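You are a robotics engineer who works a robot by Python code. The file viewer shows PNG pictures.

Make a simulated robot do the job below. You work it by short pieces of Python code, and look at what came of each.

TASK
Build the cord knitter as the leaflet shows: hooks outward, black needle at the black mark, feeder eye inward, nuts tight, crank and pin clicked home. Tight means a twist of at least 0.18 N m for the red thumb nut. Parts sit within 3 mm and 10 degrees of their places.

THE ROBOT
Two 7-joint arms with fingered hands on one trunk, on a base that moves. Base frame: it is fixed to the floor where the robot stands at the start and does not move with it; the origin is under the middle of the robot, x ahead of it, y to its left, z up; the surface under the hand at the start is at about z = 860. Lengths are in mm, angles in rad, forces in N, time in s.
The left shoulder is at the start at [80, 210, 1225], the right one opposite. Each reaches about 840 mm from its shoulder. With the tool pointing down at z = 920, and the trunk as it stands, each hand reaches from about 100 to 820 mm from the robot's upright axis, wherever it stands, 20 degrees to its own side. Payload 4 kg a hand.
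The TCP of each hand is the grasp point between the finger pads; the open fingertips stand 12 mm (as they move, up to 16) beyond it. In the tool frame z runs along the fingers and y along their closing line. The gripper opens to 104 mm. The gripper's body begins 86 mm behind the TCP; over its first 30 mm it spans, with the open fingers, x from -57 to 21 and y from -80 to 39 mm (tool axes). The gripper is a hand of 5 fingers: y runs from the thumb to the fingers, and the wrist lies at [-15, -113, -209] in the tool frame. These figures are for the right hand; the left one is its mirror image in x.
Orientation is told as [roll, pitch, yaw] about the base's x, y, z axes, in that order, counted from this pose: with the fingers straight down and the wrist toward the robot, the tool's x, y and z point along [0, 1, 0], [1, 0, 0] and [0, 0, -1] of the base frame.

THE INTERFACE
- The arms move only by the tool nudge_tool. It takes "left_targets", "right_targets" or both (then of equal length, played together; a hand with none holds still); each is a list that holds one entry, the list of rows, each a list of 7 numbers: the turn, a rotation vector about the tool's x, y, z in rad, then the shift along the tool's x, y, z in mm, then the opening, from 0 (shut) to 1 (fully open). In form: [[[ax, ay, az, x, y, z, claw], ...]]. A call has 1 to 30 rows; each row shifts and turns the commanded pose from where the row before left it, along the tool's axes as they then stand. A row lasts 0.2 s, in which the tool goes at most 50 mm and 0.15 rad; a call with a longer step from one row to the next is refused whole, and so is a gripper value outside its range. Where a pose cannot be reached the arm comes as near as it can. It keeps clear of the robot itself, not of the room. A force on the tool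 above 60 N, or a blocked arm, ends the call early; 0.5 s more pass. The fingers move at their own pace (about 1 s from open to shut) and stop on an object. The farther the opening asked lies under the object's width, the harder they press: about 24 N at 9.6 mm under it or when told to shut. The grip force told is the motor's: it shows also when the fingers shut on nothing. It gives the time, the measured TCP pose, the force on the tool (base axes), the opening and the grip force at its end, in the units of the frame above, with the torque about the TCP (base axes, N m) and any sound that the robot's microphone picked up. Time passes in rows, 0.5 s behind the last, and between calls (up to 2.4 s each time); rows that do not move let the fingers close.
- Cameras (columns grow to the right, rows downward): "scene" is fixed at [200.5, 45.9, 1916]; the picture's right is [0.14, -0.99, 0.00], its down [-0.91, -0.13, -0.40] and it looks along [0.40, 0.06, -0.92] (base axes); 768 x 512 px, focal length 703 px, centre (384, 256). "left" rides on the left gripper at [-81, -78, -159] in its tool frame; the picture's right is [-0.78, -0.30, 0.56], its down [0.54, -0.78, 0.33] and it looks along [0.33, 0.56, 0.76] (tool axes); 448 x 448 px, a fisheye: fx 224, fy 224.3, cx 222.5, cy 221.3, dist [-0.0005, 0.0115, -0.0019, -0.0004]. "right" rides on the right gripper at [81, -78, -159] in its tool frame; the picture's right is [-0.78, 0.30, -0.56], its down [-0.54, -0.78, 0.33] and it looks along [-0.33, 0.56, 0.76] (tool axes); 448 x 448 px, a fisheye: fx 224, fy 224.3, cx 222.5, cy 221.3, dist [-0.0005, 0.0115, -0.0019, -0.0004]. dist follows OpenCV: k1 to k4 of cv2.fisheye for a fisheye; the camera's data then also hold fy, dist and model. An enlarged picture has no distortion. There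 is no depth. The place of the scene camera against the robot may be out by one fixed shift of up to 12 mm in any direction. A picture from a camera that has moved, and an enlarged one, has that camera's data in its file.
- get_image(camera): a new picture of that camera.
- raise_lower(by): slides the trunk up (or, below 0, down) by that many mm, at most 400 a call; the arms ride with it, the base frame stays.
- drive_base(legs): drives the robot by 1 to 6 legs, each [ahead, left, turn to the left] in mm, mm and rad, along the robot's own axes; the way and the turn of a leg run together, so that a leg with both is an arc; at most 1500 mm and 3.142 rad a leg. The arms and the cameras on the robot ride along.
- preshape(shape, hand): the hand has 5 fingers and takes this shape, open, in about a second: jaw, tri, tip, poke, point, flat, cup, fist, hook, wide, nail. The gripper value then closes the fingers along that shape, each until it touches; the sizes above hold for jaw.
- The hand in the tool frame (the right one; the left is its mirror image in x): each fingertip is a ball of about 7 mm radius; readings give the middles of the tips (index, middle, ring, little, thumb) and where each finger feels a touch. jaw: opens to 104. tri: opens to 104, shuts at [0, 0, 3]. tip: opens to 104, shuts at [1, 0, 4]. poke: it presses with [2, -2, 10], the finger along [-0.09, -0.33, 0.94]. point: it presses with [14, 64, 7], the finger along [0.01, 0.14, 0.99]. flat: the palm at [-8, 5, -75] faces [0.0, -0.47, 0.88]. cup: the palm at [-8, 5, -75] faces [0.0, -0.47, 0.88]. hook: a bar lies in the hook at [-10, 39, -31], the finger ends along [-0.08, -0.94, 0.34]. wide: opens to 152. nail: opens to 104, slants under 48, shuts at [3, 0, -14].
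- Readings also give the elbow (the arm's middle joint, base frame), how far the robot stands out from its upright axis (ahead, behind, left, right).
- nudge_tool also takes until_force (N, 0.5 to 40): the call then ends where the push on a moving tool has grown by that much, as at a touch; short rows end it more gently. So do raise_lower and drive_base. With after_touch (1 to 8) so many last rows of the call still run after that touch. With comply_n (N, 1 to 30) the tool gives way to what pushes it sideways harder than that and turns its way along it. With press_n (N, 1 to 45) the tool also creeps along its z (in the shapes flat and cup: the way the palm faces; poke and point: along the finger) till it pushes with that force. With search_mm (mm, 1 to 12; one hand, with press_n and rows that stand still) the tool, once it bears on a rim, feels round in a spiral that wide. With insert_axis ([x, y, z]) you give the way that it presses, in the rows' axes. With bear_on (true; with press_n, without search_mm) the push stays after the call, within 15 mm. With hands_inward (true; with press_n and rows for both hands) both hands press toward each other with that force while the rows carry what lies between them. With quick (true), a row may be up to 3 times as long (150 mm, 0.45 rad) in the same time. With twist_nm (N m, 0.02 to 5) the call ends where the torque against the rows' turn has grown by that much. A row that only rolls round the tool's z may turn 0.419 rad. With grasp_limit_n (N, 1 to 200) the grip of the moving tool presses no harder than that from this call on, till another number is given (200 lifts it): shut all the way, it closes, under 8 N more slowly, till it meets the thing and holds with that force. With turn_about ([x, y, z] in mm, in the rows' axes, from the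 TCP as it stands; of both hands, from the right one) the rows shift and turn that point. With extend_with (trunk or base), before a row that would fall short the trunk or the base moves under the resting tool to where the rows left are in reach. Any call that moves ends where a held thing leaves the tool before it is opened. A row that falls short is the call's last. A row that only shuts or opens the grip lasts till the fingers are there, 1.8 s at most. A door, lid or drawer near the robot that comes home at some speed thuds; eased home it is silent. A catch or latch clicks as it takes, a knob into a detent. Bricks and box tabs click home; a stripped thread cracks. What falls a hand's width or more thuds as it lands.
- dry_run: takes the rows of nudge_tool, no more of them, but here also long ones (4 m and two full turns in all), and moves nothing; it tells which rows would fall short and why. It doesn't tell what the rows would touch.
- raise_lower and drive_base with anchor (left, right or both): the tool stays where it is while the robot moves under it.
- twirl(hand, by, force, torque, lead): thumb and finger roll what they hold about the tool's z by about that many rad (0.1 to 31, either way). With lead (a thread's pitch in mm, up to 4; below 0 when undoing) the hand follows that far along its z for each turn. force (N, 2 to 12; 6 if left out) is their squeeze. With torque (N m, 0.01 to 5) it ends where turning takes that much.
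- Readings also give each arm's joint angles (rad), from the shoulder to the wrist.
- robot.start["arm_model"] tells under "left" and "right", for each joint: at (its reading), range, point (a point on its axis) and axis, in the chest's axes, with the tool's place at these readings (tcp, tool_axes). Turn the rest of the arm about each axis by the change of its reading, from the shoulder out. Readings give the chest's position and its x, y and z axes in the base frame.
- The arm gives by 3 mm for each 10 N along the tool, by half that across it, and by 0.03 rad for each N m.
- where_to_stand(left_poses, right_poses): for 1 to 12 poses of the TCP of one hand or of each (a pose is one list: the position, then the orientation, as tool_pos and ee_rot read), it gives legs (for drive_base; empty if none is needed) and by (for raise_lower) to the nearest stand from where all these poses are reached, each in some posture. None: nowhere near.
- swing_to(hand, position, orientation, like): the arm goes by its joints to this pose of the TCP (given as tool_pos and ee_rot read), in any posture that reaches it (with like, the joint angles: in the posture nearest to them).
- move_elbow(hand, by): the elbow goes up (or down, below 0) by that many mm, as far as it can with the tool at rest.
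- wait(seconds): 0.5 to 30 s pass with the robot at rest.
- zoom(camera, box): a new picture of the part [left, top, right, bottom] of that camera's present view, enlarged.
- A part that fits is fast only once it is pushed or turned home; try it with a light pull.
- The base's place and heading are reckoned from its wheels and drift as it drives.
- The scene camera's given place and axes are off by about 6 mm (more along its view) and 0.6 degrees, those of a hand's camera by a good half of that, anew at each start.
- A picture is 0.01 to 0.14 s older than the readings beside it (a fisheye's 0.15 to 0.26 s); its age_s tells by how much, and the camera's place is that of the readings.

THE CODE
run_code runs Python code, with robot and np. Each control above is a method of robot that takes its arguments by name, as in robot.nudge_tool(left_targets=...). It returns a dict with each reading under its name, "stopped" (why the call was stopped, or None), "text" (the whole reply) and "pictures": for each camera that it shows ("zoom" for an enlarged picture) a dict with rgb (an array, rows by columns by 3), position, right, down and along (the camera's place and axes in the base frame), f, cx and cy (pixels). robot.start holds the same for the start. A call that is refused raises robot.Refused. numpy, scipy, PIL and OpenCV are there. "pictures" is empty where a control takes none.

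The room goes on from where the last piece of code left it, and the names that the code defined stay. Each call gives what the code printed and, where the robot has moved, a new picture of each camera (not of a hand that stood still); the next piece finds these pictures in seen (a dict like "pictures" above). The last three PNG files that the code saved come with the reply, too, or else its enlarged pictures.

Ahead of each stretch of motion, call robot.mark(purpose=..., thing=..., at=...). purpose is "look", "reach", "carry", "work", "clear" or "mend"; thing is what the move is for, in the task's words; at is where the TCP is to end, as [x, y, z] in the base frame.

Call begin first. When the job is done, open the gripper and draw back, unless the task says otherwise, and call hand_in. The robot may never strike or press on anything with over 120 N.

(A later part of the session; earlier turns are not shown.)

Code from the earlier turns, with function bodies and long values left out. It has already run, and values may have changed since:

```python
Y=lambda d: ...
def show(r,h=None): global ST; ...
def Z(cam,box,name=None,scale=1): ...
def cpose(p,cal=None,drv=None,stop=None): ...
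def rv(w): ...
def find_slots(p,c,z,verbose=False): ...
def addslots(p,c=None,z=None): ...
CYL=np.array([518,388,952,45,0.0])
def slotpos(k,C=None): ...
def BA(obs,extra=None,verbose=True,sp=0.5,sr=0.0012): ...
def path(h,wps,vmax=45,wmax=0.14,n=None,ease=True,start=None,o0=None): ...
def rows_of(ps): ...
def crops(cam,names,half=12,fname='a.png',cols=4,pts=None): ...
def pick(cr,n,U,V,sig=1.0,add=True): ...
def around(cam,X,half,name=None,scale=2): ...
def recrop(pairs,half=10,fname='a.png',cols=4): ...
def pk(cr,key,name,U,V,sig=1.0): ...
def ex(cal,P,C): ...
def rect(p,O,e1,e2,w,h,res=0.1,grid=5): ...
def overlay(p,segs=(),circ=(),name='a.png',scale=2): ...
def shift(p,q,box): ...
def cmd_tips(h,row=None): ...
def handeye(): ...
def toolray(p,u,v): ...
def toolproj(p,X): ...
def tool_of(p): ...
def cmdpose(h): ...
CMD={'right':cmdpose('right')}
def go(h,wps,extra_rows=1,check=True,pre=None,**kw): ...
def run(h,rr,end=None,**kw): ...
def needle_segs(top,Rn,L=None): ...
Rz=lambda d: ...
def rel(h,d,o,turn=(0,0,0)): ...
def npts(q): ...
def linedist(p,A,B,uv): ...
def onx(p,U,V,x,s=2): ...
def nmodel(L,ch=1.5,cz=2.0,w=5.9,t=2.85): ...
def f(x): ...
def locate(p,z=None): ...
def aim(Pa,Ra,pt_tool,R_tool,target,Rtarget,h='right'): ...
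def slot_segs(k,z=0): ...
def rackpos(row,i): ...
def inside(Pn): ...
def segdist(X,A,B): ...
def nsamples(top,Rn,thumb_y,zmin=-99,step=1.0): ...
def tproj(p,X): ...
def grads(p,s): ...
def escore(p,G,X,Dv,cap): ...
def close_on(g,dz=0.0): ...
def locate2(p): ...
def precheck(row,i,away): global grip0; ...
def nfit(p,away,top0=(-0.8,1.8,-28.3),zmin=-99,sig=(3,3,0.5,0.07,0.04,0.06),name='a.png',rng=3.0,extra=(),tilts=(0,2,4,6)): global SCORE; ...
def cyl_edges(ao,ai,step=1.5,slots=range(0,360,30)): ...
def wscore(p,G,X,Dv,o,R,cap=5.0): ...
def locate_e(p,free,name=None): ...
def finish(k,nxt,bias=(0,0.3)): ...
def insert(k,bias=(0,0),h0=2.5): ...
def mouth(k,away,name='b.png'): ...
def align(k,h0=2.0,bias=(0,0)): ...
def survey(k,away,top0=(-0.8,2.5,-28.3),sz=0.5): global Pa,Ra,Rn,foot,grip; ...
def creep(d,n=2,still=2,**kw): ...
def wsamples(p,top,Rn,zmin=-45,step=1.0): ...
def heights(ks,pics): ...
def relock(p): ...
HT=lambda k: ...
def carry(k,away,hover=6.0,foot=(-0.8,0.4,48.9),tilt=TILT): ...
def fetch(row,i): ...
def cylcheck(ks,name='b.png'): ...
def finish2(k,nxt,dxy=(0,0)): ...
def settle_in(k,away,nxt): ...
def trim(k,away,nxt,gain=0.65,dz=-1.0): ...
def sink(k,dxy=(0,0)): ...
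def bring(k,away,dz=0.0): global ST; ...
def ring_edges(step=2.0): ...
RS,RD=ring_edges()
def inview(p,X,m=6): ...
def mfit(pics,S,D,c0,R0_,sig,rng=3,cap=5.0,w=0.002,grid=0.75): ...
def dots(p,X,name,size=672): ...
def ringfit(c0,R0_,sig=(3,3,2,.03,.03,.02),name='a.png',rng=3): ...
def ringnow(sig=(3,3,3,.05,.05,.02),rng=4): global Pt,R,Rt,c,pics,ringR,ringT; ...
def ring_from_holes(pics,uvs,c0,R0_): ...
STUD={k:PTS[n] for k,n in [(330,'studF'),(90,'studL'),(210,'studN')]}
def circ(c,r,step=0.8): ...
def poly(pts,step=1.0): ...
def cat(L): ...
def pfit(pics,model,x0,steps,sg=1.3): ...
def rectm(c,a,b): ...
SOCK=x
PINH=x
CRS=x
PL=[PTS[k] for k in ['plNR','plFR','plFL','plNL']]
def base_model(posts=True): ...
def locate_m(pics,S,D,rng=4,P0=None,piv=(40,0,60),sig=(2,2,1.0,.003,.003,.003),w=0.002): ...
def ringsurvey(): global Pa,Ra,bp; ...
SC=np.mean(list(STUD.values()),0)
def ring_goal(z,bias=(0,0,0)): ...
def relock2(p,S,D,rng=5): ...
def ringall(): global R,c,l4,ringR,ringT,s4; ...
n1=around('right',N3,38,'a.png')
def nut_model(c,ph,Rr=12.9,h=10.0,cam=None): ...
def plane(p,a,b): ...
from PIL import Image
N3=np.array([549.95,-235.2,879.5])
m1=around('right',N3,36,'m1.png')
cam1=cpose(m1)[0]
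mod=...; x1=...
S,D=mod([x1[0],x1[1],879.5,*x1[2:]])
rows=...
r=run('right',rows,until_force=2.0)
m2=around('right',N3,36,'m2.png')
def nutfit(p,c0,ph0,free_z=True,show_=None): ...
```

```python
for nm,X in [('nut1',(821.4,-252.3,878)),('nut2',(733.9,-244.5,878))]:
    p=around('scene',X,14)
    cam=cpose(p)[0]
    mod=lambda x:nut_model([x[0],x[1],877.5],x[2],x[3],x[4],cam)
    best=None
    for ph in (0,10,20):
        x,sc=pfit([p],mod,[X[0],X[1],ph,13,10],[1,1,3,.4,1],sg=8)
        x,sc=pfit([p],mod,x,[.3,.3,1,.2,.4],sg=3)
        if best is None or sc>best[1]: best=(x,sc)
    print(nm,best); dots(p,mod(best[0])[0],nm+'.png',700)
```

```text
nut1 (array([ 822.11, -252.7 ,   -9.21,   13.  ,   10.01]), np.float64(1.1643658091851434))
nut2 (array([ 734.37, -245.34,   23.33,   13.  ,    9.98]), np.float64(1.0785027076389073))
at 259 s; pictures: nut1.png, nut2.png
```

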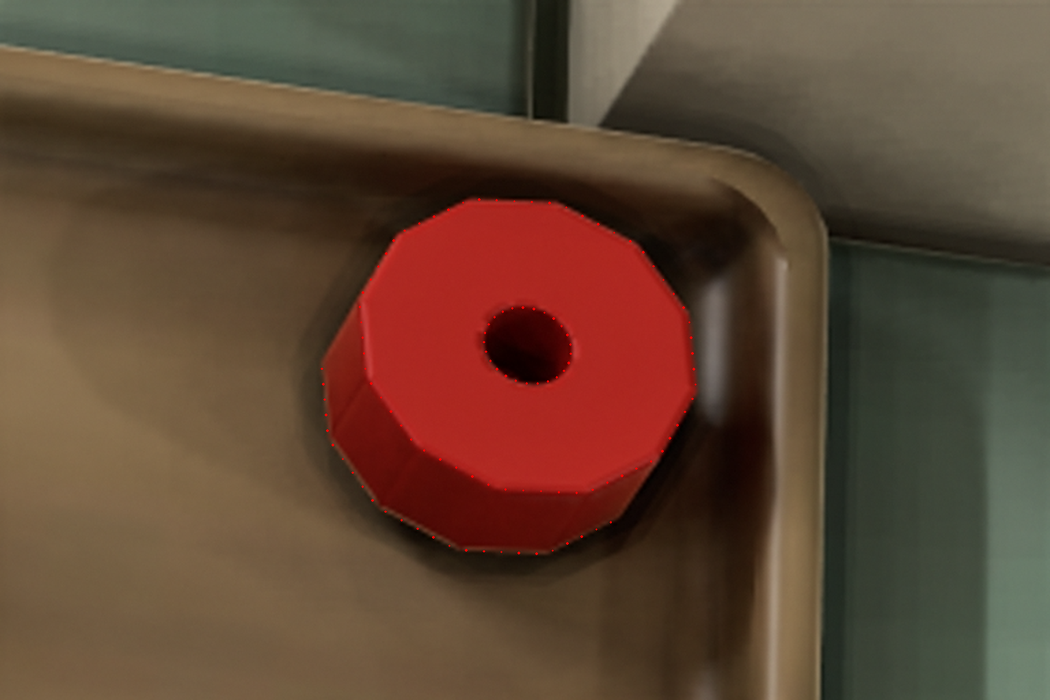

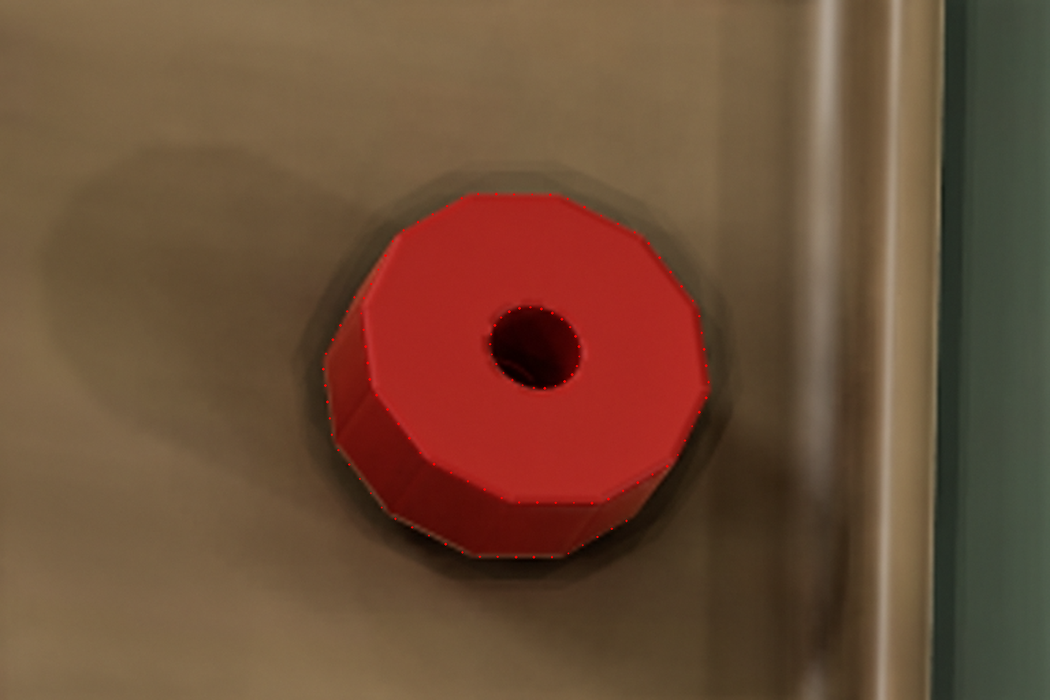

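```python
C0,Rc=CMD['right']
rows=[rel('right',(0,0,1.2),.30),rel('right',(0,0,0),0.0)]+[rel('right',(0,0,0),0.0)]*2
r=run('right',rows,end=(C0+[0,0,1.2],Rc),grasp_limit_n=6)
m3=around('right',N3,36,'m3.png')
x=nutfit(m3,N3,24)
```

```text
t 260.4 stopped None
right pos [ 550.  -236.1  879.4] rpy [ 0.11 -0.11  9.  ] F [-0.2, -0.1, 0.1] M [0.0, -0.01, 0.0] w 23.7 g 6.3 elb [520.8, 1.7, 1185.0]
 rows 4 cmd [ 550.45 -236.15  878.25] meas-cmd [-0.45  0.05  1.15] [ 0.13 -0.1  -0.  ] tips [0.8, 17.0, 4.4] [-0.5, -18.2, 2.9]
  > right_mean force: [-0.09, 0.09, -0.25]
  > right_touch: [[0.6, 11.7, 2.9], -, -, -, [-0.6, -11.2, 2.8]]
nut [ 549.77 -235.94  879.36   26.99] sc 1.14 tool [ 0.66 -0.14 -0.57] P [ 550.02 -236.57  878.79]
at 260 s; pictures: scene, right, m3.png
```

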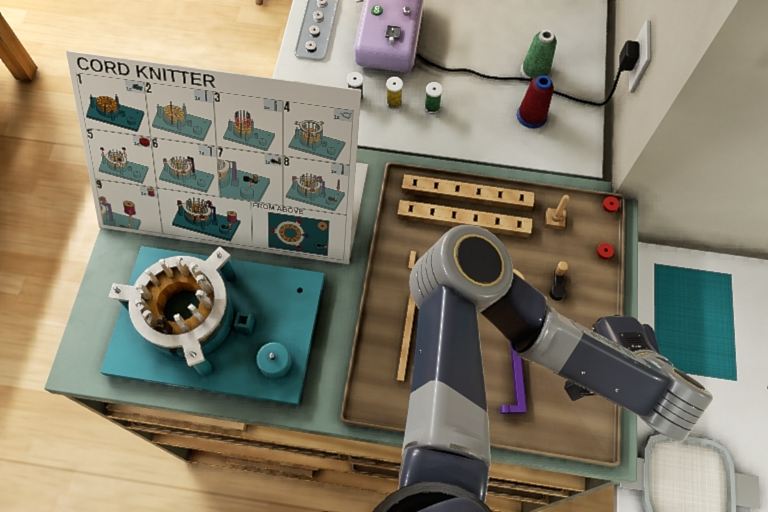

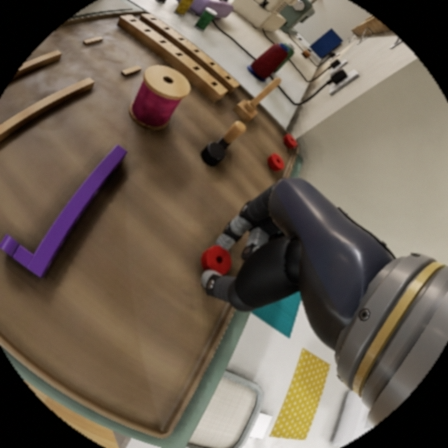

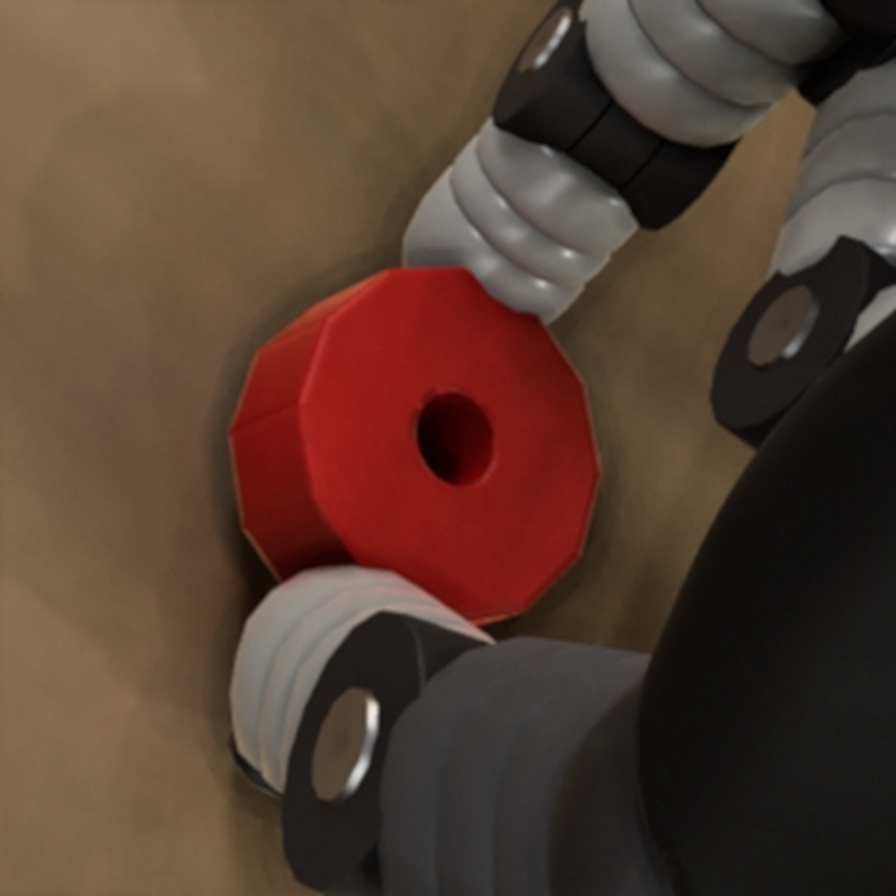

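```python
C0,Rc=CMD['right']; R=Y(60)
S0=np.array([*STUD[330][:2],0.]) ; print(STUD)
Pt=S0-R@np.array([.66,-.14,0]); Pt[2]=1008
robot.mark(purpose='carry',thing='red thumb nut',at=[float(Pt[0]),float(Pt[1]),975.])
r=go('right',[(C0+[0,0,25],Rc,0),(C0+[8,70,105],Y(14),0),(np.array([590,250,1020.]),Y(52),0),(Pt,R,0)],extra_rows=3)
h1=around('right',(Pt+R@np.array([0,0,12])),44,'h1.png')
```

```text
{330: array([594.56, 344.01, 972.8 ]), 90: array([518.71, 476.57, 972.8 ]), 210: array([442.27, 344.47, 972.8 ])}
t 265.3 stopped None
right pos [ 595.3  344.4 1008.9] rpy [ 0.17  0.11 60.1 ] F [0.4, 0.1, 0.4] M [0.01, 0.0, 0.02] w 23.7 g 6.1 elb [259.8, 297.1, 1265.5]
 rows 20 cmd [ 595.2  343.8 1008. ] meas-cmd [0.1 0.6 0.9] [-0.01  0.21  0.1 ] tips [0.8, 17.0, 4.4] [-0.5, -18.3, 1.5]
  > right_mean force: [-0.2, -0.21, 0.03]
  > right_touch: [[1.4, 12.5, 3.1], -, -, -, [-0.1, -11.6, 3.6]]
at 265 s; pictures: scene, right, h1.png
```

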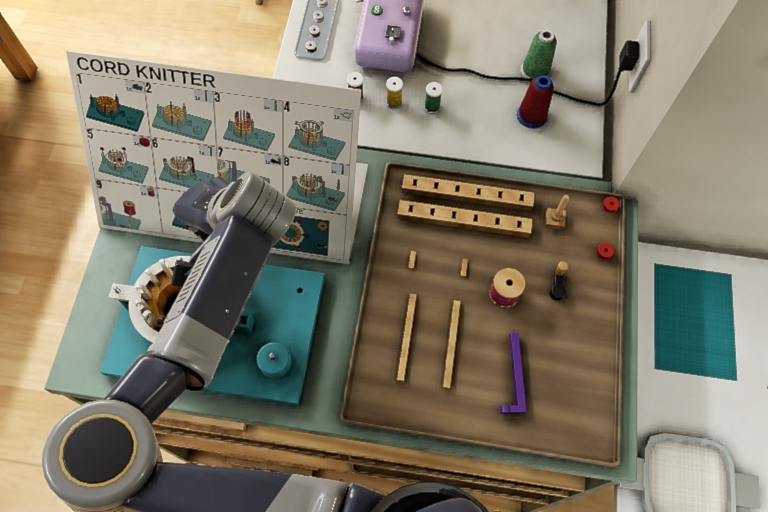

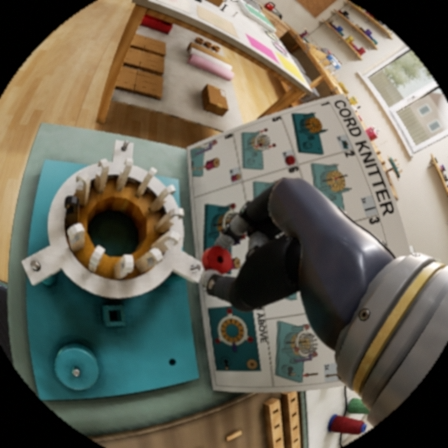

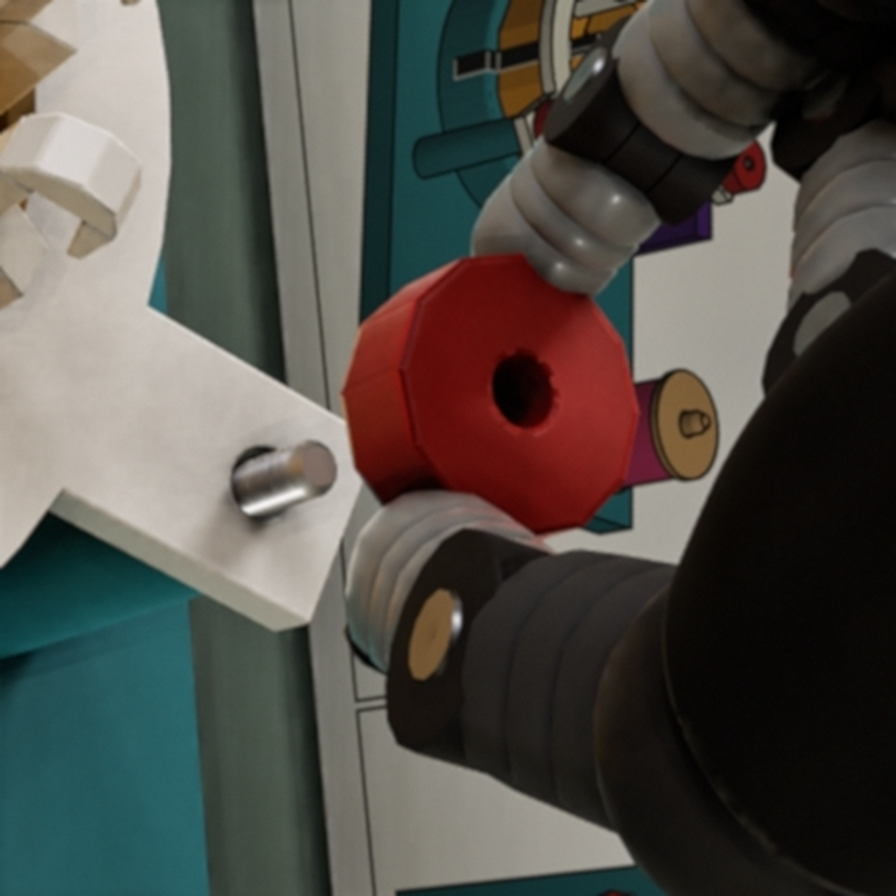

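```python
def nut6(p,c_tool=(.6,-.1,-.6),ph=15,name=None,mask=True):
    """held nut: returns top centre and axes in tool frame (z up = -tool z)"""
    P,R=tool_of(p); o,Rcam=cpose(p)
    ct=R.T@(o-P)
    F=np.diag([1,-1,-1.])  # nut frame in tool frame (z up)
    def mod(x):
        S,D=nut_model(np.zeros(3),x[5],13.0,10.0,F.T@(ct-x[:3]))
        Q=rv(np.radians([x[3],x[4],0]))@F
        St=x[:3]+S@Q.T
        m=np.ones(len(S),bool)
        if mask: m=~((St[:,1]<-9)&(St[:,0]>-4)&(St[:,0]<9))
        return (P+St@R.T)[m],(D@Q.T@R.T)[m]
    best=None
    for ax,ay in [(0,0),(4,0),(0,5),(0,-5),(4,8),(4,-8)]:
        x,sc=pfit([p],mod,[*c_tool,ax,ay,ph],[.7,.7,.7,3,3,3],sg=3.5)
        x,sc=pfit([p],mod,x,[.3,.3,.3,1.5,1.5,1.5]); x,sc=pfit([p],mod,x,[.2,.2,.2,1,1,1])
        if best is None or sc>best[1]: best=(x,sc)
    x,sc=best; print('nut in tool',x,'sc %.2f'%sc)
    if name: dots(p,mod(x)[0],name,896)
    return x[:3],rv(np.radians([x[3],x[4],0]))@F
cn,Qn=nut6(h1,name='d.png')
SB,DB=cat([rectm(SOCK[:3],10.9,10.9),rectm(SOCK[:3],6.3,6.3),circ(np.r_[PINH[:2],881.2],4.7),circ(CRS[:3],3.3),poly(PL,8)]+[circ(STUD[k],2.1) for k in STUD])
print(RS.shape,RS.min(0),RS.max(0),SC)
```

```text
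nut in tool [ 0.18  0.17 -0.92  1.48 -0.38 19.15] sc 1.50
(692, 3) [-91.16 -68.99   0.  ] [91.16 99.2   0.  ] [518.51 388.35 972.8 ]
at 265 s; pictures: d.png
```

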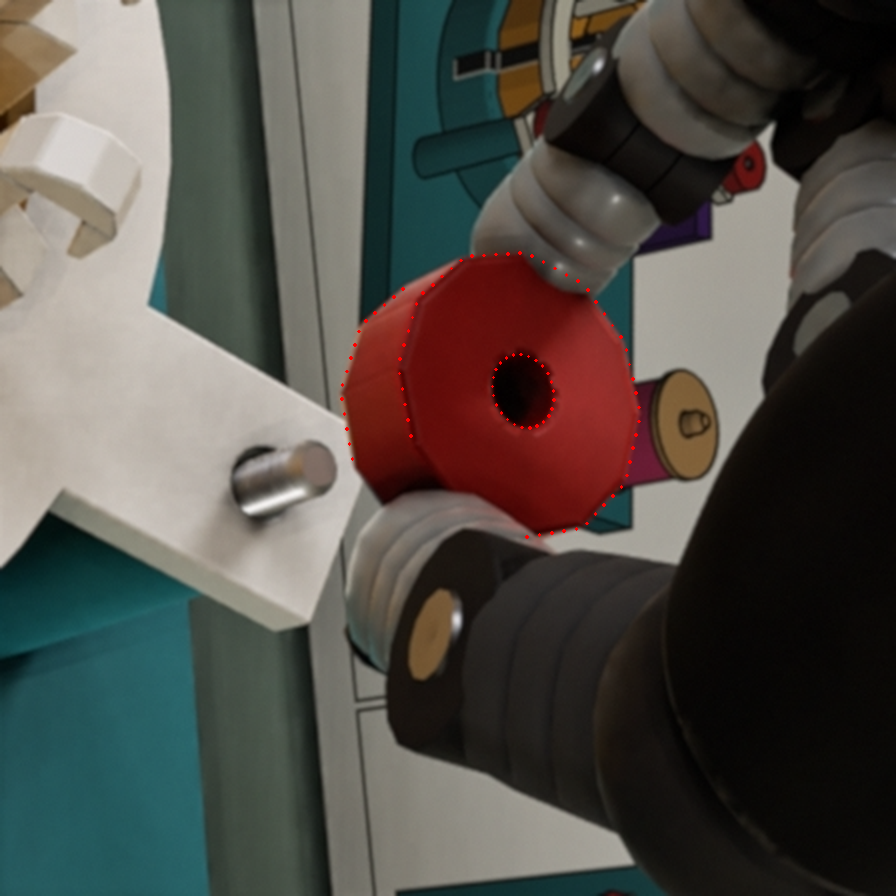

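```python
SR=RS+np.r_[SC[:2],959.7]
SA,DA=cat([(SB,DB),(SR,RD)])
def basepics(extra=[]):
    return [around('right',X,48) for X in [np.r_[CYL[:2],960],(500,270,900),(585,290,915)]+extra]
bp=basepics()+[h1]
Pa,Ra=locate_m(bp,SA,DA)
Image.fromarray(np.vstack([np.hstack([dots(p,SA,None,500) for p in bp[:2]]),np.hstack([dots(p,SA,None,500) for p in bp[2:]])])).save('d.png')
xs,sc=pfit([h1],lambda x:circ(np.r_[x[:2],972.8],x[2],.6),[*STUD[330][:2],2.3],[.4,.4,.2]); print(xs,sc)
nb=Pa+Ra@(cn+Qn@np.array([0,0,-14.]))
print('nut bottom',nb,'axis',Ra@Qn[:,2])
```

```text
located 1.45 tool [ 595.43  344.1  1008.05] -cmd [0.24 0.3  0.05] [ 0.17  0.05 -0.18]
[593.91 343.78   2.73] 1.864478299393627
nut bottom [595.24 344.02 994.98] axis [0.01 0.02 1.  ]
at 265 s; pictures: d.png
```

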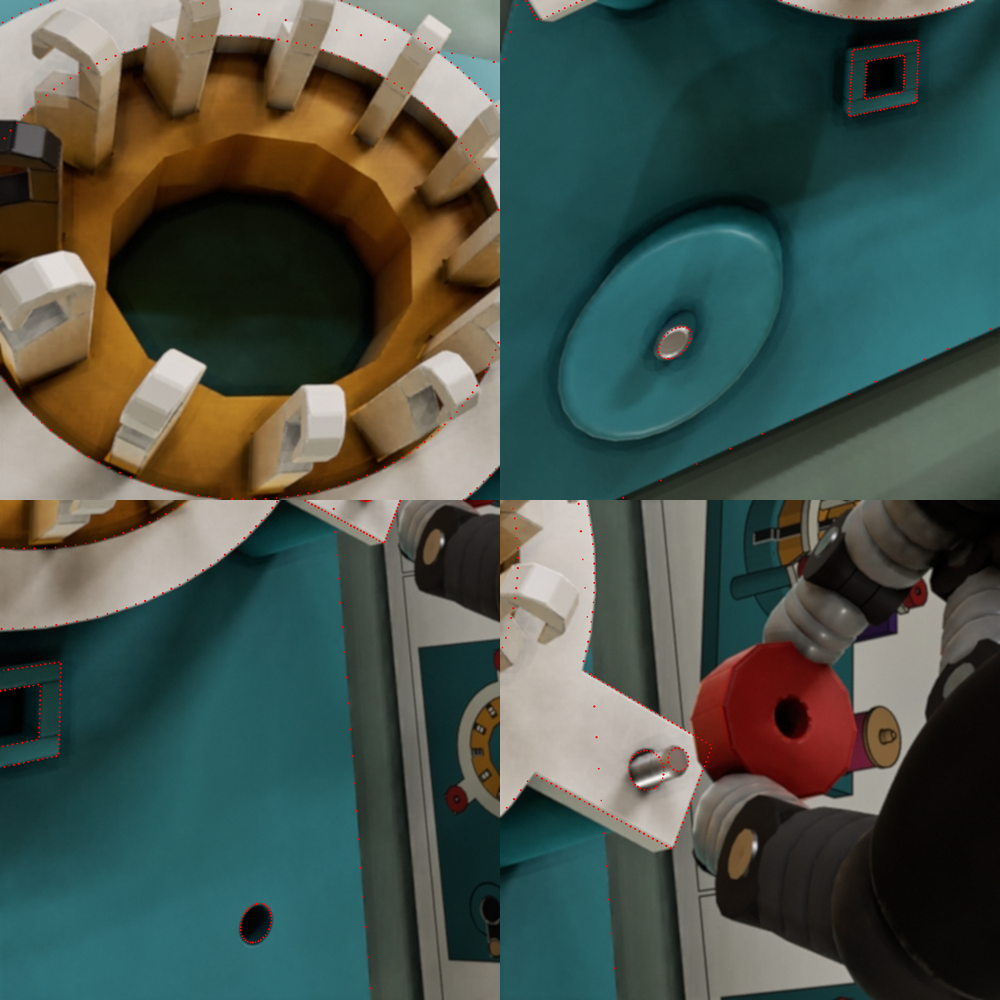

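```python
C0,Rc=CMD['right']
d=np.r_[STUD[330][:2]-nb[:2],975.8-nb[2]]
r=go('right',[(C0+d,Rc,0)],extra_rows=3,n=4)
def nutcheck(k,name='h2.png'):
    h=around('right',CMD['right'][0]+CMD['right'][1]@np.array([0,0,12]),44,name)
    bp=basepics()+[h]
    Pa,Ra=locate_m(bp,SA,DA)
    nb=Pa+Ra@(cn+Qn@np.array([0,0,-14.]))
    print('nut bottom - stud',nb-STUD[k],'axis',Ra@Qn[:,2]); return h,Pa,Ra,nb
h2,Pa,Ra,nb=nutcheck(330)
l=around('left',STUD[330]+[0,0,5],20,'l.png')
```

```text
t 266.8 stopped None
right pos [594.1 342.  989.2] rpy [ 0.17  0.11 60.1 ] F [-0.6, -0.5, 0.3] M [0.0, 0.01, 0.02] w 23.7 g 5.7 elb [259.6, 299.0, 1255.7]
 rows 7 cmd [594.51 343.8  988.82] meas-cmd [-0.41 -1.8   0.38] [-0.01  0.21  0.1 ] tips [0.8, 17.0, 4.4] [-0.5, -18.3, 1.5]
  > right_mean force: [0.22, -0.52, 0.21]
  > right_touch: [[1.0, 12.4, 2.8], -, -, -, [-0.1, -12.3, 2.7]]
located 1.21 tool [594.6  342.61 989.03] -cmd [ 0.09 -1.18  0.21] [ 0.17  0.09 -0.14]
nut bottom - stud [-0.16 -1.48  3.16] axis [0.01 0.02 1.  ]
at 267 s; pictures: scene, right, h2.png, l.png
```

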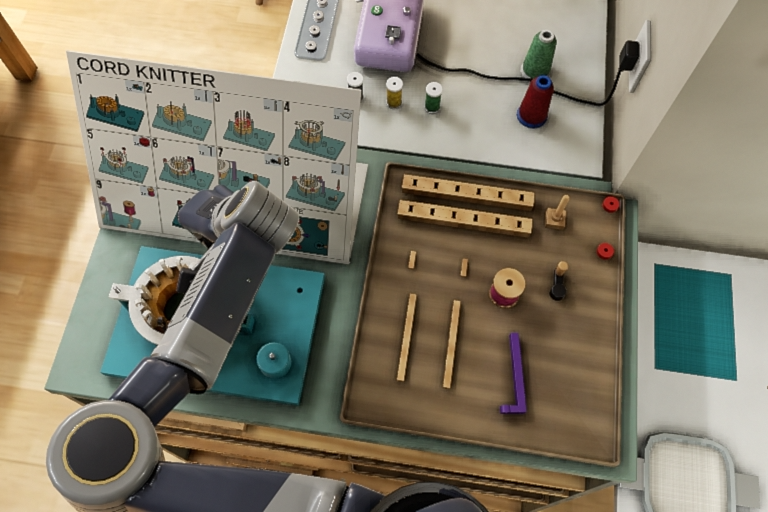

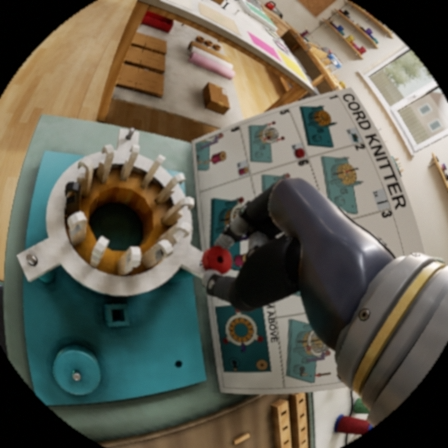

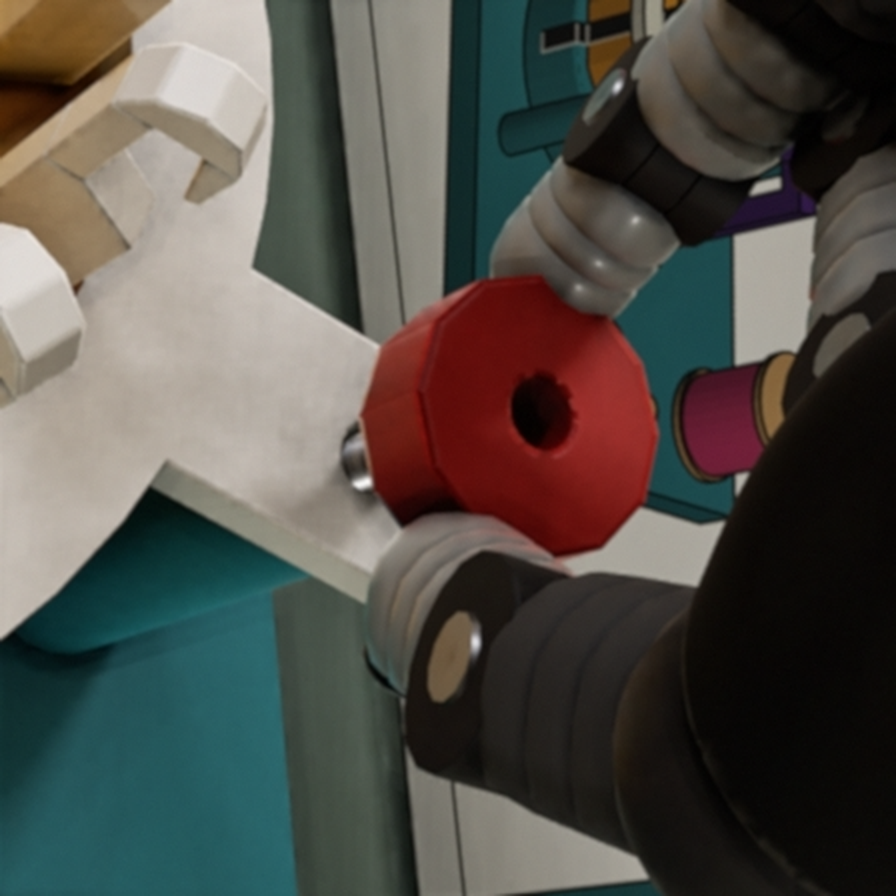

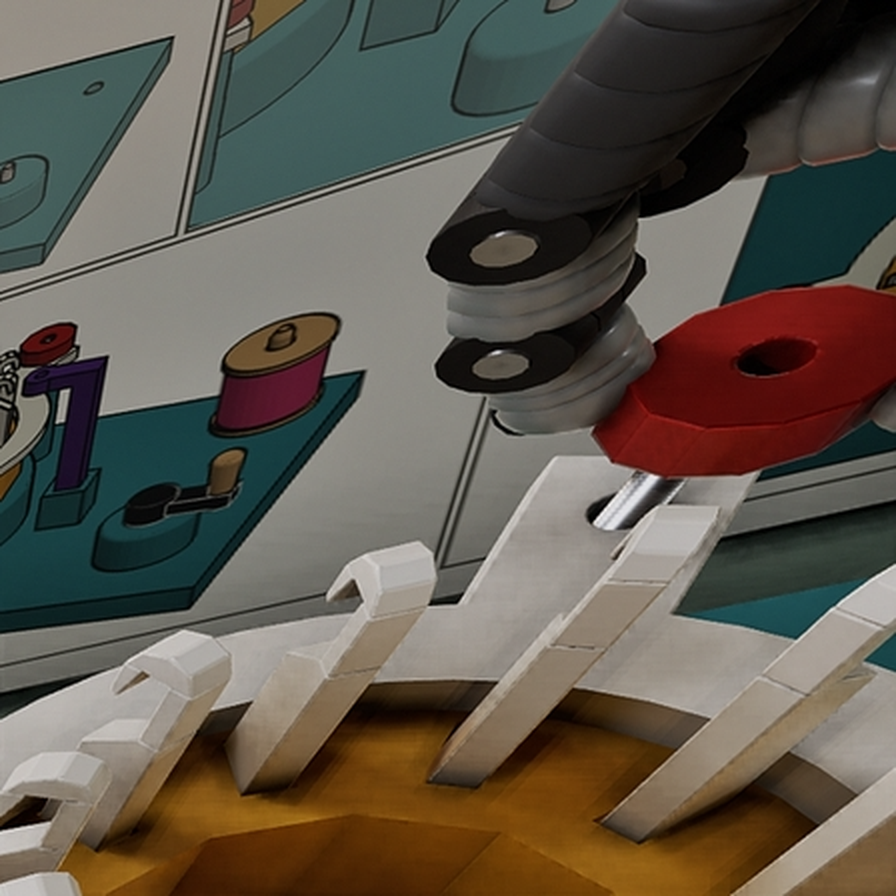

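```python
r=creep((0.1,1.3,-2.0),n=2,still=3)
h2,Pa,Ra,nb=nutcheck(330)
```

```text
t 267.9 stopped None
right pos [594.8 344.9 987.3] rpy [ 0.17  0.11 60.1 ] F [0.5, -0.3, 0.2] M [-0.01, 0.0, -0.02] w 23.7 g 6.4 elb [260.2, 298.4, 1255.0]
 rows 5 cmd [594.61 345.1  986.82] meas-cmd [ 0.19 -0.2   0.48] [-0.01  0.21  0.1 ] tips [0.8, 17.0, 4.4] [-0.5, -18.3, 1.5]
  > right_mean force: [0.13, 0.04, 0.08]
  > right_touch: [[1.0, 12.5, 3.7], -, -, -, [-0.1, -12.7, 3.2]]
located 1.13 tool [594.63 344.59 986.85] -cmd [ 0.02 -0.5   0.03] [ 0.14  0.17 -0.02]
nut bottom - stud [-0.14  0.49  0.98] axis [0.01 0.02 1.  ]
at 268 s; pictures: scene, h2.png
```

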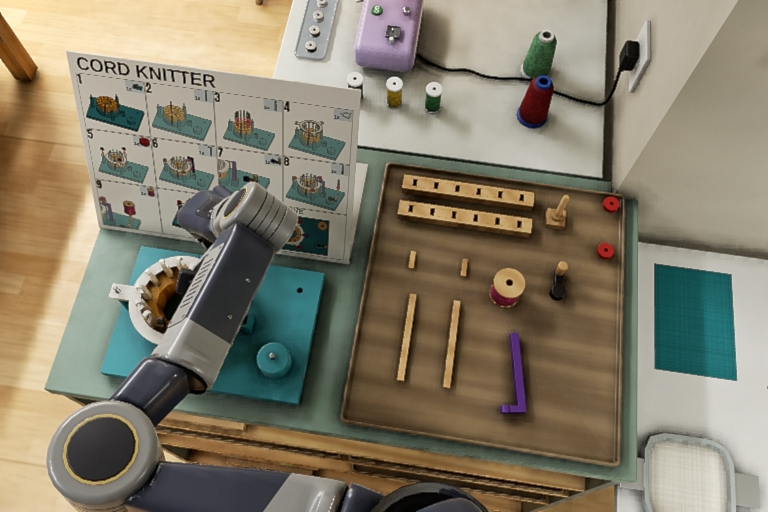

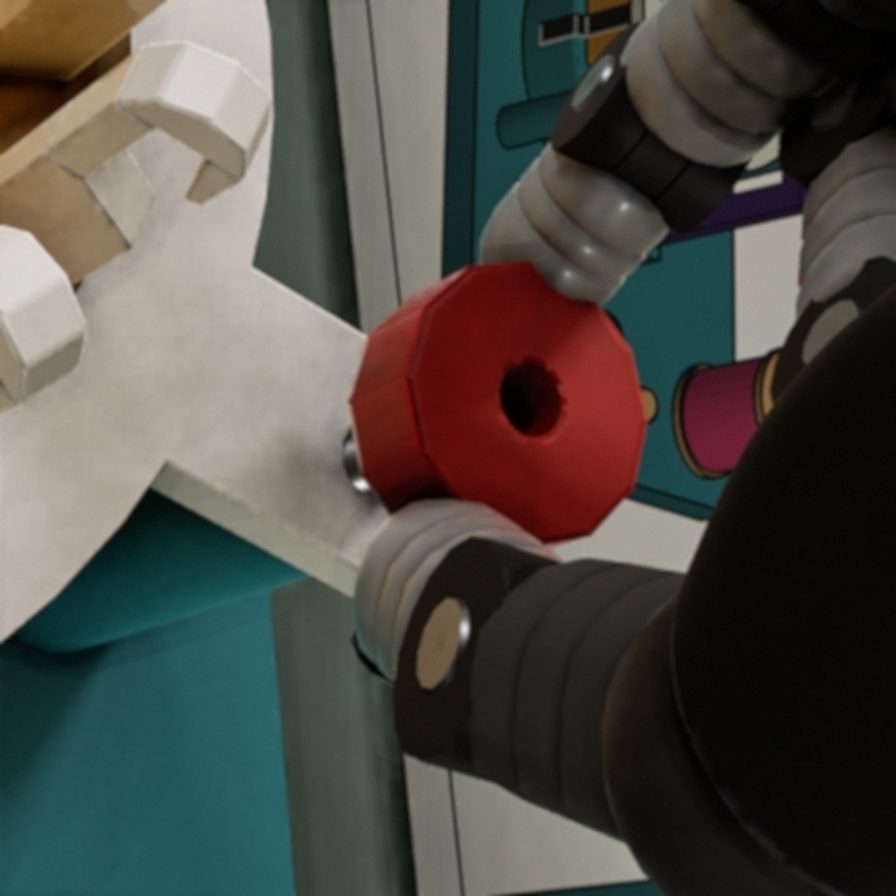

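```python
r=run('right',[rel('right',(0,0,-.8),0)]*16,until_force=1.8)
h2,Pa,Ra,nb=nutcheck(330)
cn2,Qn2=nut6(h2,c_tool=cn,ph=19)
l=around('left',STUD[330]+[0,0,5],14,'l.png')
```

```text
t 271.5 stopped stopped in row 16 (right hand): the force on the tool changed by as much as was asked; the commanded pose now lies on the row's line, as far along as the tool got
right pos [594.  344.1 978.4] rpy [ 0.17  0.11 60.1 ] F [1.8, -0.6, -0.5] M [0.03, -0.01, 0.01] w 23.2 g 6.7 elb [261.6, 300.0, 1249.6]
 rows 16 cmd [594.45 345.   977.  ] meas-cmd [-0.45 -0.9   1.4 ] [0.03 0.19 0.1 ] tips [0.4, 15.4, 3.2] [-0.5, -18.3, 1.5]
  > right_touch: [[0.7, 12.0, 3.9], -, -, -, [0.0, -11.8, 2.1]]
  > stopped in row 16 (right hand): the force on the tool changed by as much as was asked; the commanded pose now lies on the row's line, as far along as the tool got
located 1.11 tool [594.74 344.65 976.35] -cmd [ 0.29 -0.35 -0.65] [ 0.22  0.09 -0.03]
nut bottom - stud [-0.01  0.55 -9.52] axis [0.01 0.02 1.  ]
nut in tool [ 0.14 -0.59 -1.25 -0.08 -0.08 19.28] sc 1.53
at 272 s; pictures: scene, right, h2.png, l.png
```

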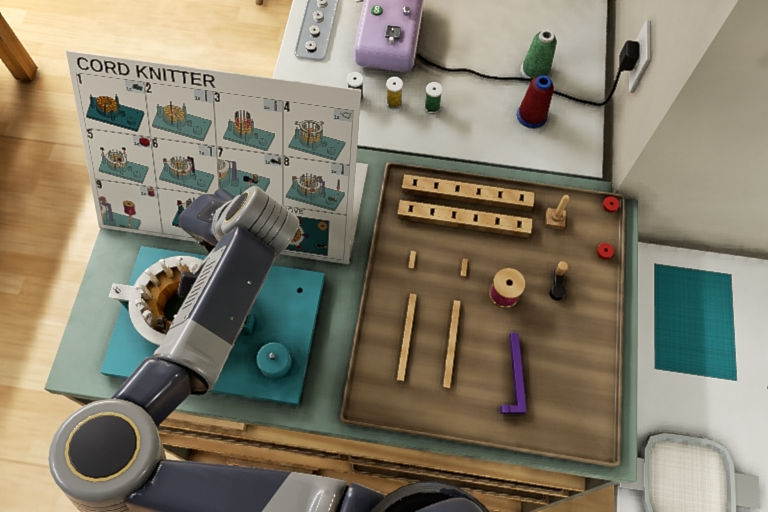

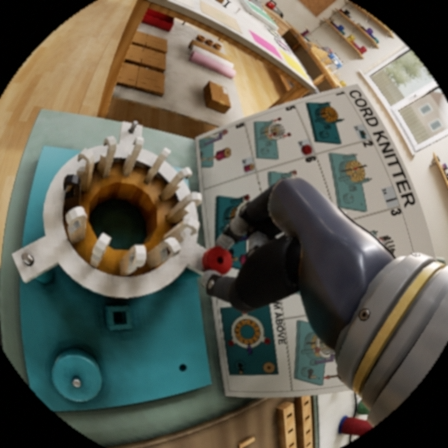

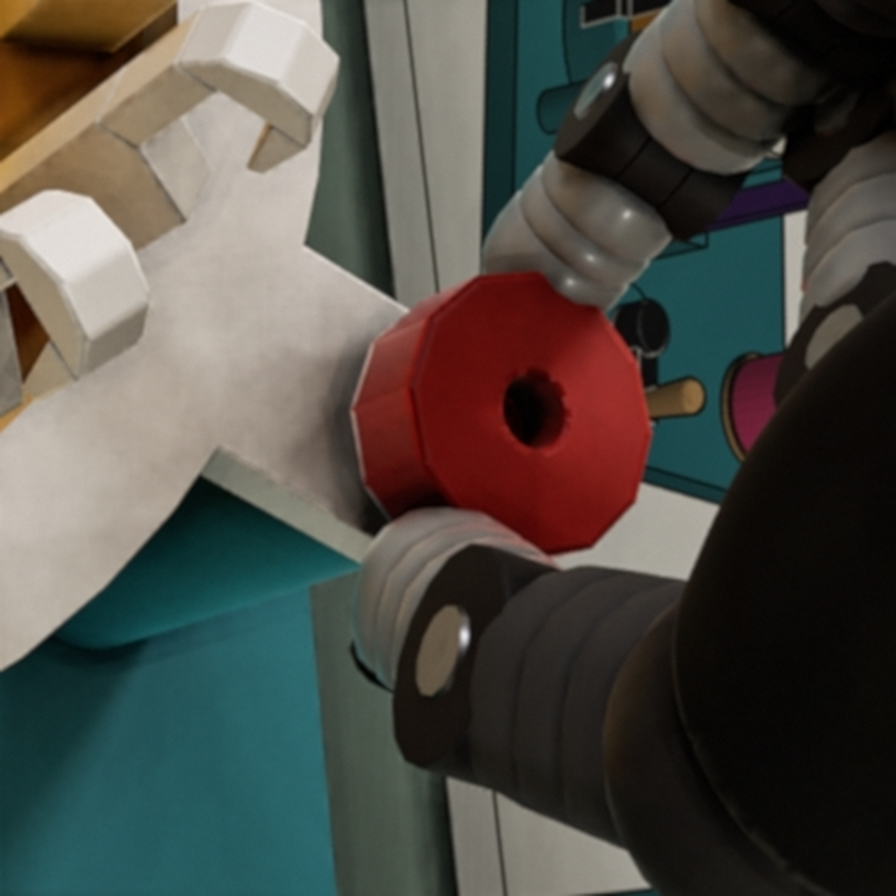

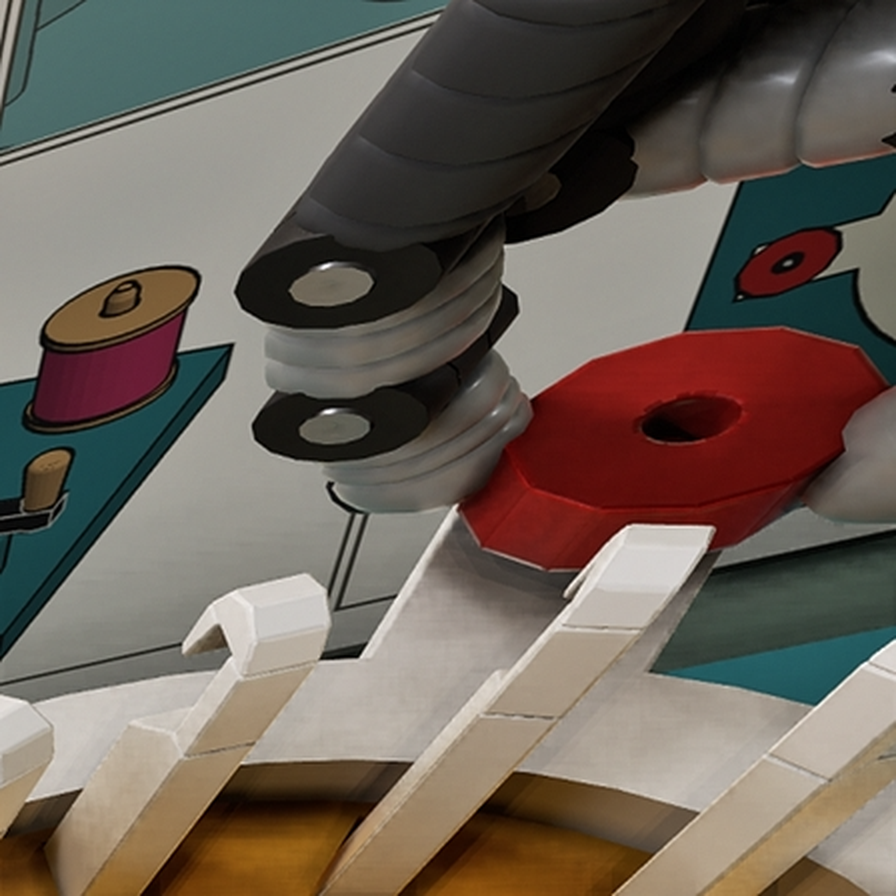

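```python
P=CMD['right'][0]
robot.mark(purpose='work',thing='red thumb nut',at=[float(P[0]),float(P[1]),float(P[2]-4)])
r=robot.twirl(hand='right',by=6.28,force=6,torque=0.10,lead=1.0)
show(r,'right'); CMD['right']=cmdpose('right')
print('\n'.join(l for l in r['text'].split('\n') if not l.startswith('left')))
h2,Pa,Ra,nb=nutcheck(330)
cn2,Qn2=nut6(h2,c_tool=cn,ph=19); print('nut top',Pa+Ra@cn2)
l=around('left',STUD[330]+[0,0,5],14,'l.png')
```

```text
t 292.0 stopped None
right pos [594.1 344.7 976.4] rpy [ 0.17  0.11 60.1 ] F [0.6, -0.2, 0.1] M [0.0, 0.02, 0.01] w 26.4 g 0.1 elb [262.7, 301.9, 1249.5]
t: 292.0
right_tool_pos: [594.1, 344.7, 976.4]
right_ee_rot: [0.003, 0.002, 1.049]
right_contact_force: [0.6, -0.2, 0.1]
right_moment: [0.0, 0.02, 0.01]
right_gripper_width: 26.4
right_grasp_force: 0.1
right_shape: tip
right_fingertips: [[8.7, 18.9, 3.6], [-7.4, -2.8, -50.9], [-25.0, -5.7, -59.2], [-36.5, -7.2, -65.8], [-9.8, -19.5, 3.4]]
right_joint angles: [-0.84, 1.641, 1.78, 1.536, -0.995, -1.185, -1.398]
right_elbow: [262.7, 301.9, 1249.5]
trunk travel left (down, up): [-599.0, 241.0]
robot x, y, heading: [46.9, 143.4, 0.522]
stands out: [627.0, 270.0, 429.0, 300.0]
chest position: [47.3, 147.4, 1224.4]
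chest axes: [[0.8642, 0.5031, -0.003], [-0.5031, 0.8642, -0.0011], [0.002, 0.0024, 1.0]]
fingers rolled: 6.336
strokes: 10
located 1.10 tool [594.54 344.5  975.62] -cmd [ 0.04 -0.5  -0.38] [ 0.28  0.07 -0.04]
nut bottom - stud [ -0.21   0.42 -10.25] axis [0.01 0.02 1.  ]
nut in tool [ 0.08 -0.38 -0.67 -0.17 -0.01 23.92] sc 1.50
nut top [594.29 344.21 976.3 ]
at 292 s; pictures: scene, h2.png, l.png
```

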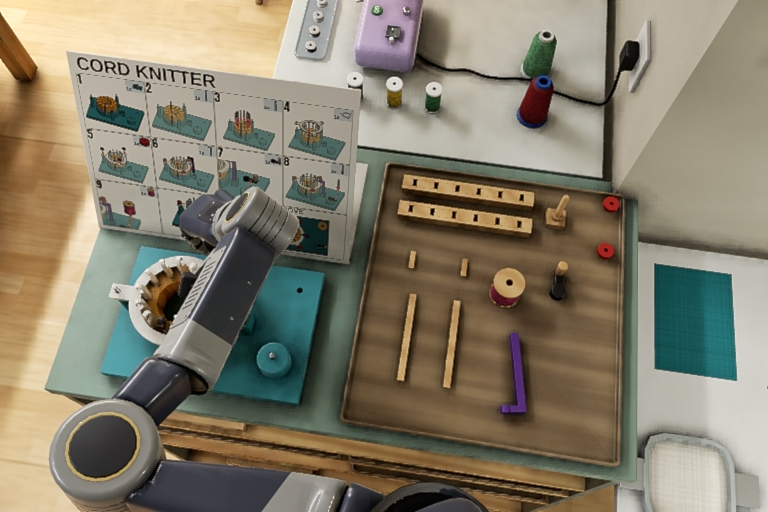

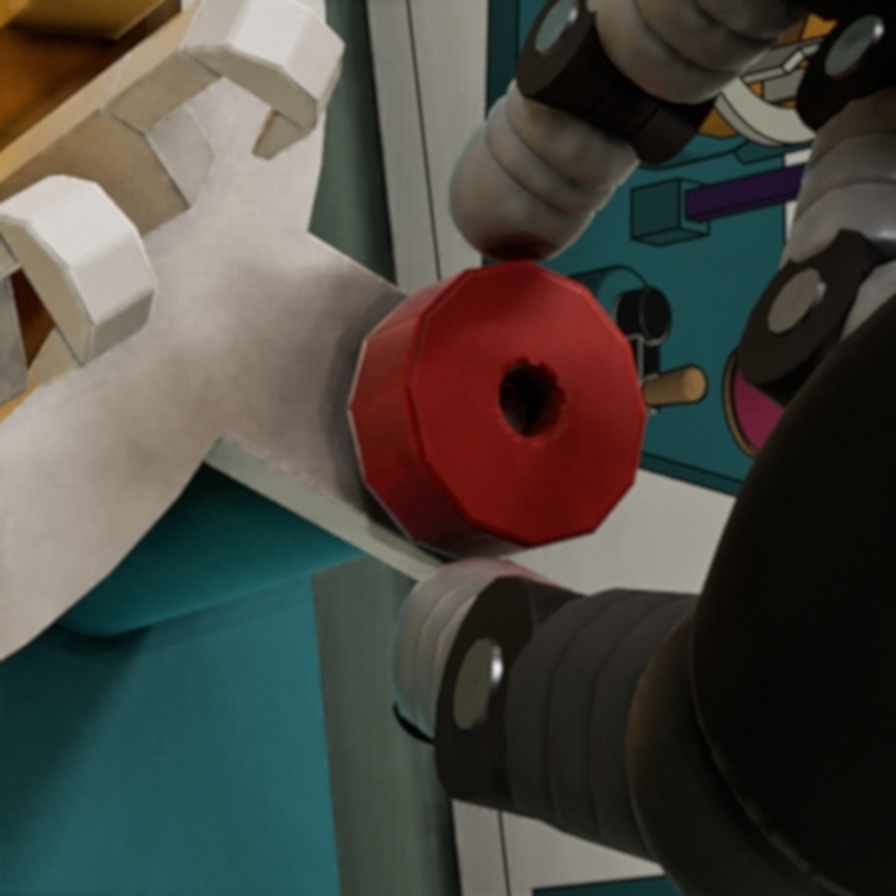

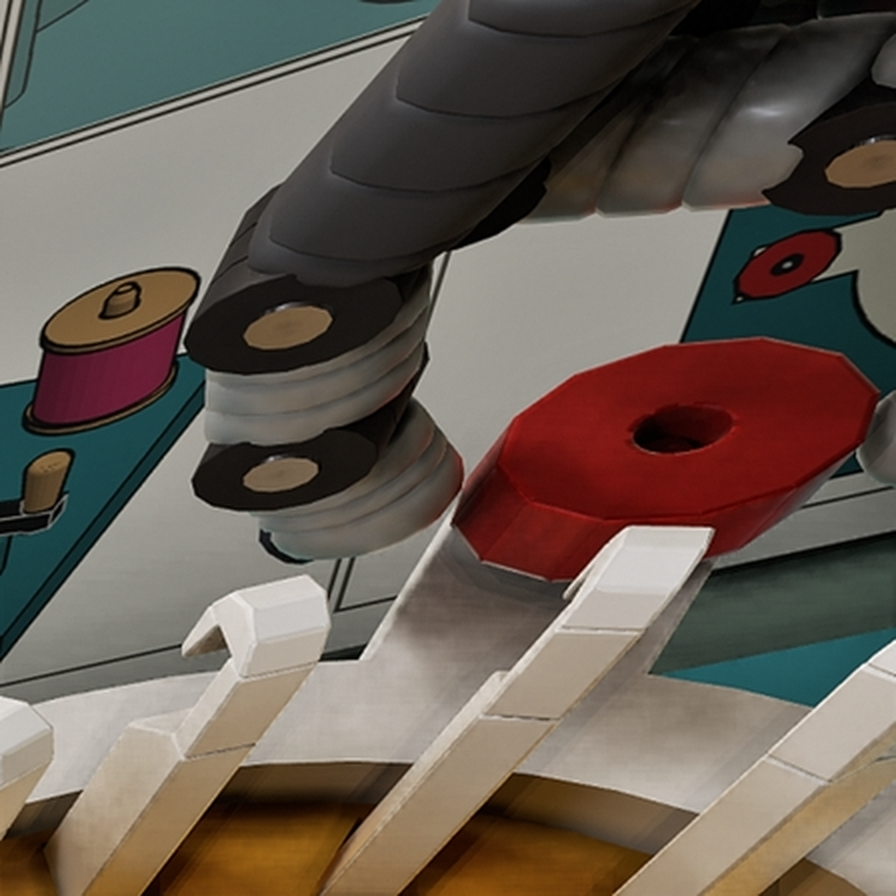

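```python
def tw(**kw):
    r=robot.twirl(hand='right',**kw)
    show(r,'right'); CMD['right']=cmdpose('right')
    print('\n'.join(l for l in r['text'].split('\n') if l.split(':')[0] not in robot.start or l.startswith('stopped') or l.startswith('right_fingertips')))
    return r
r=tw(by=18.0,force=6,torque=0.10,lead=1.2)
h2,Pa,Ra,nb=nutcheck(330)
cn2,Qn2=nut6(h2,c_tool=cn,ph=19); print('nut top',Pa+Ra@cn2)
l=around('left',STUD[330]+[0,0,5],14,'l.png')
```

```text
t 361.3 stopped the twist at the wrist rose to the torque asked for
right pos [592.7 343.9 973. ] rpy [  0.46   0.11 112.53] F [-1.2, 0.9, 0.1] M [0.0, -0.03, 0.0] w 34.2 g 0.2 elb [382.0, 190.1, 1053.8]
left_mean force: [-0.04, -0.06, 0.02]
right_mean force: [-0.99, -0.26, 0.1]
right_fingertips: [[0.1, 23.2, 3.5], [-7.8, -4.1, -48.2], [-24.9, -6.7, -56.0], [-35.1, -9.2, -62.2], [-0.8, -24.5, 3.1]]
fingers rolled: 14.713
strokes: 23
stopped: the twist at the wrist rose to the torque asked for
located 1.14 tool [592.86 344.16 972.2 ] -cmd [-0.09 -0.59 -0.3 ] [ 0.02  0.06 -0.16]
nut bottom - stud [ -1.79  -0.11 -13.67] axis [-0.01  0.02  1.  ]
nut in tool [-1.06 -0.63 -1.45  0.36 -0.51 19.17] sc 1.35
nut top [594.09 343.99 973.65]
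at 361 s; pictures: scene, right, h2.png, l.png
```

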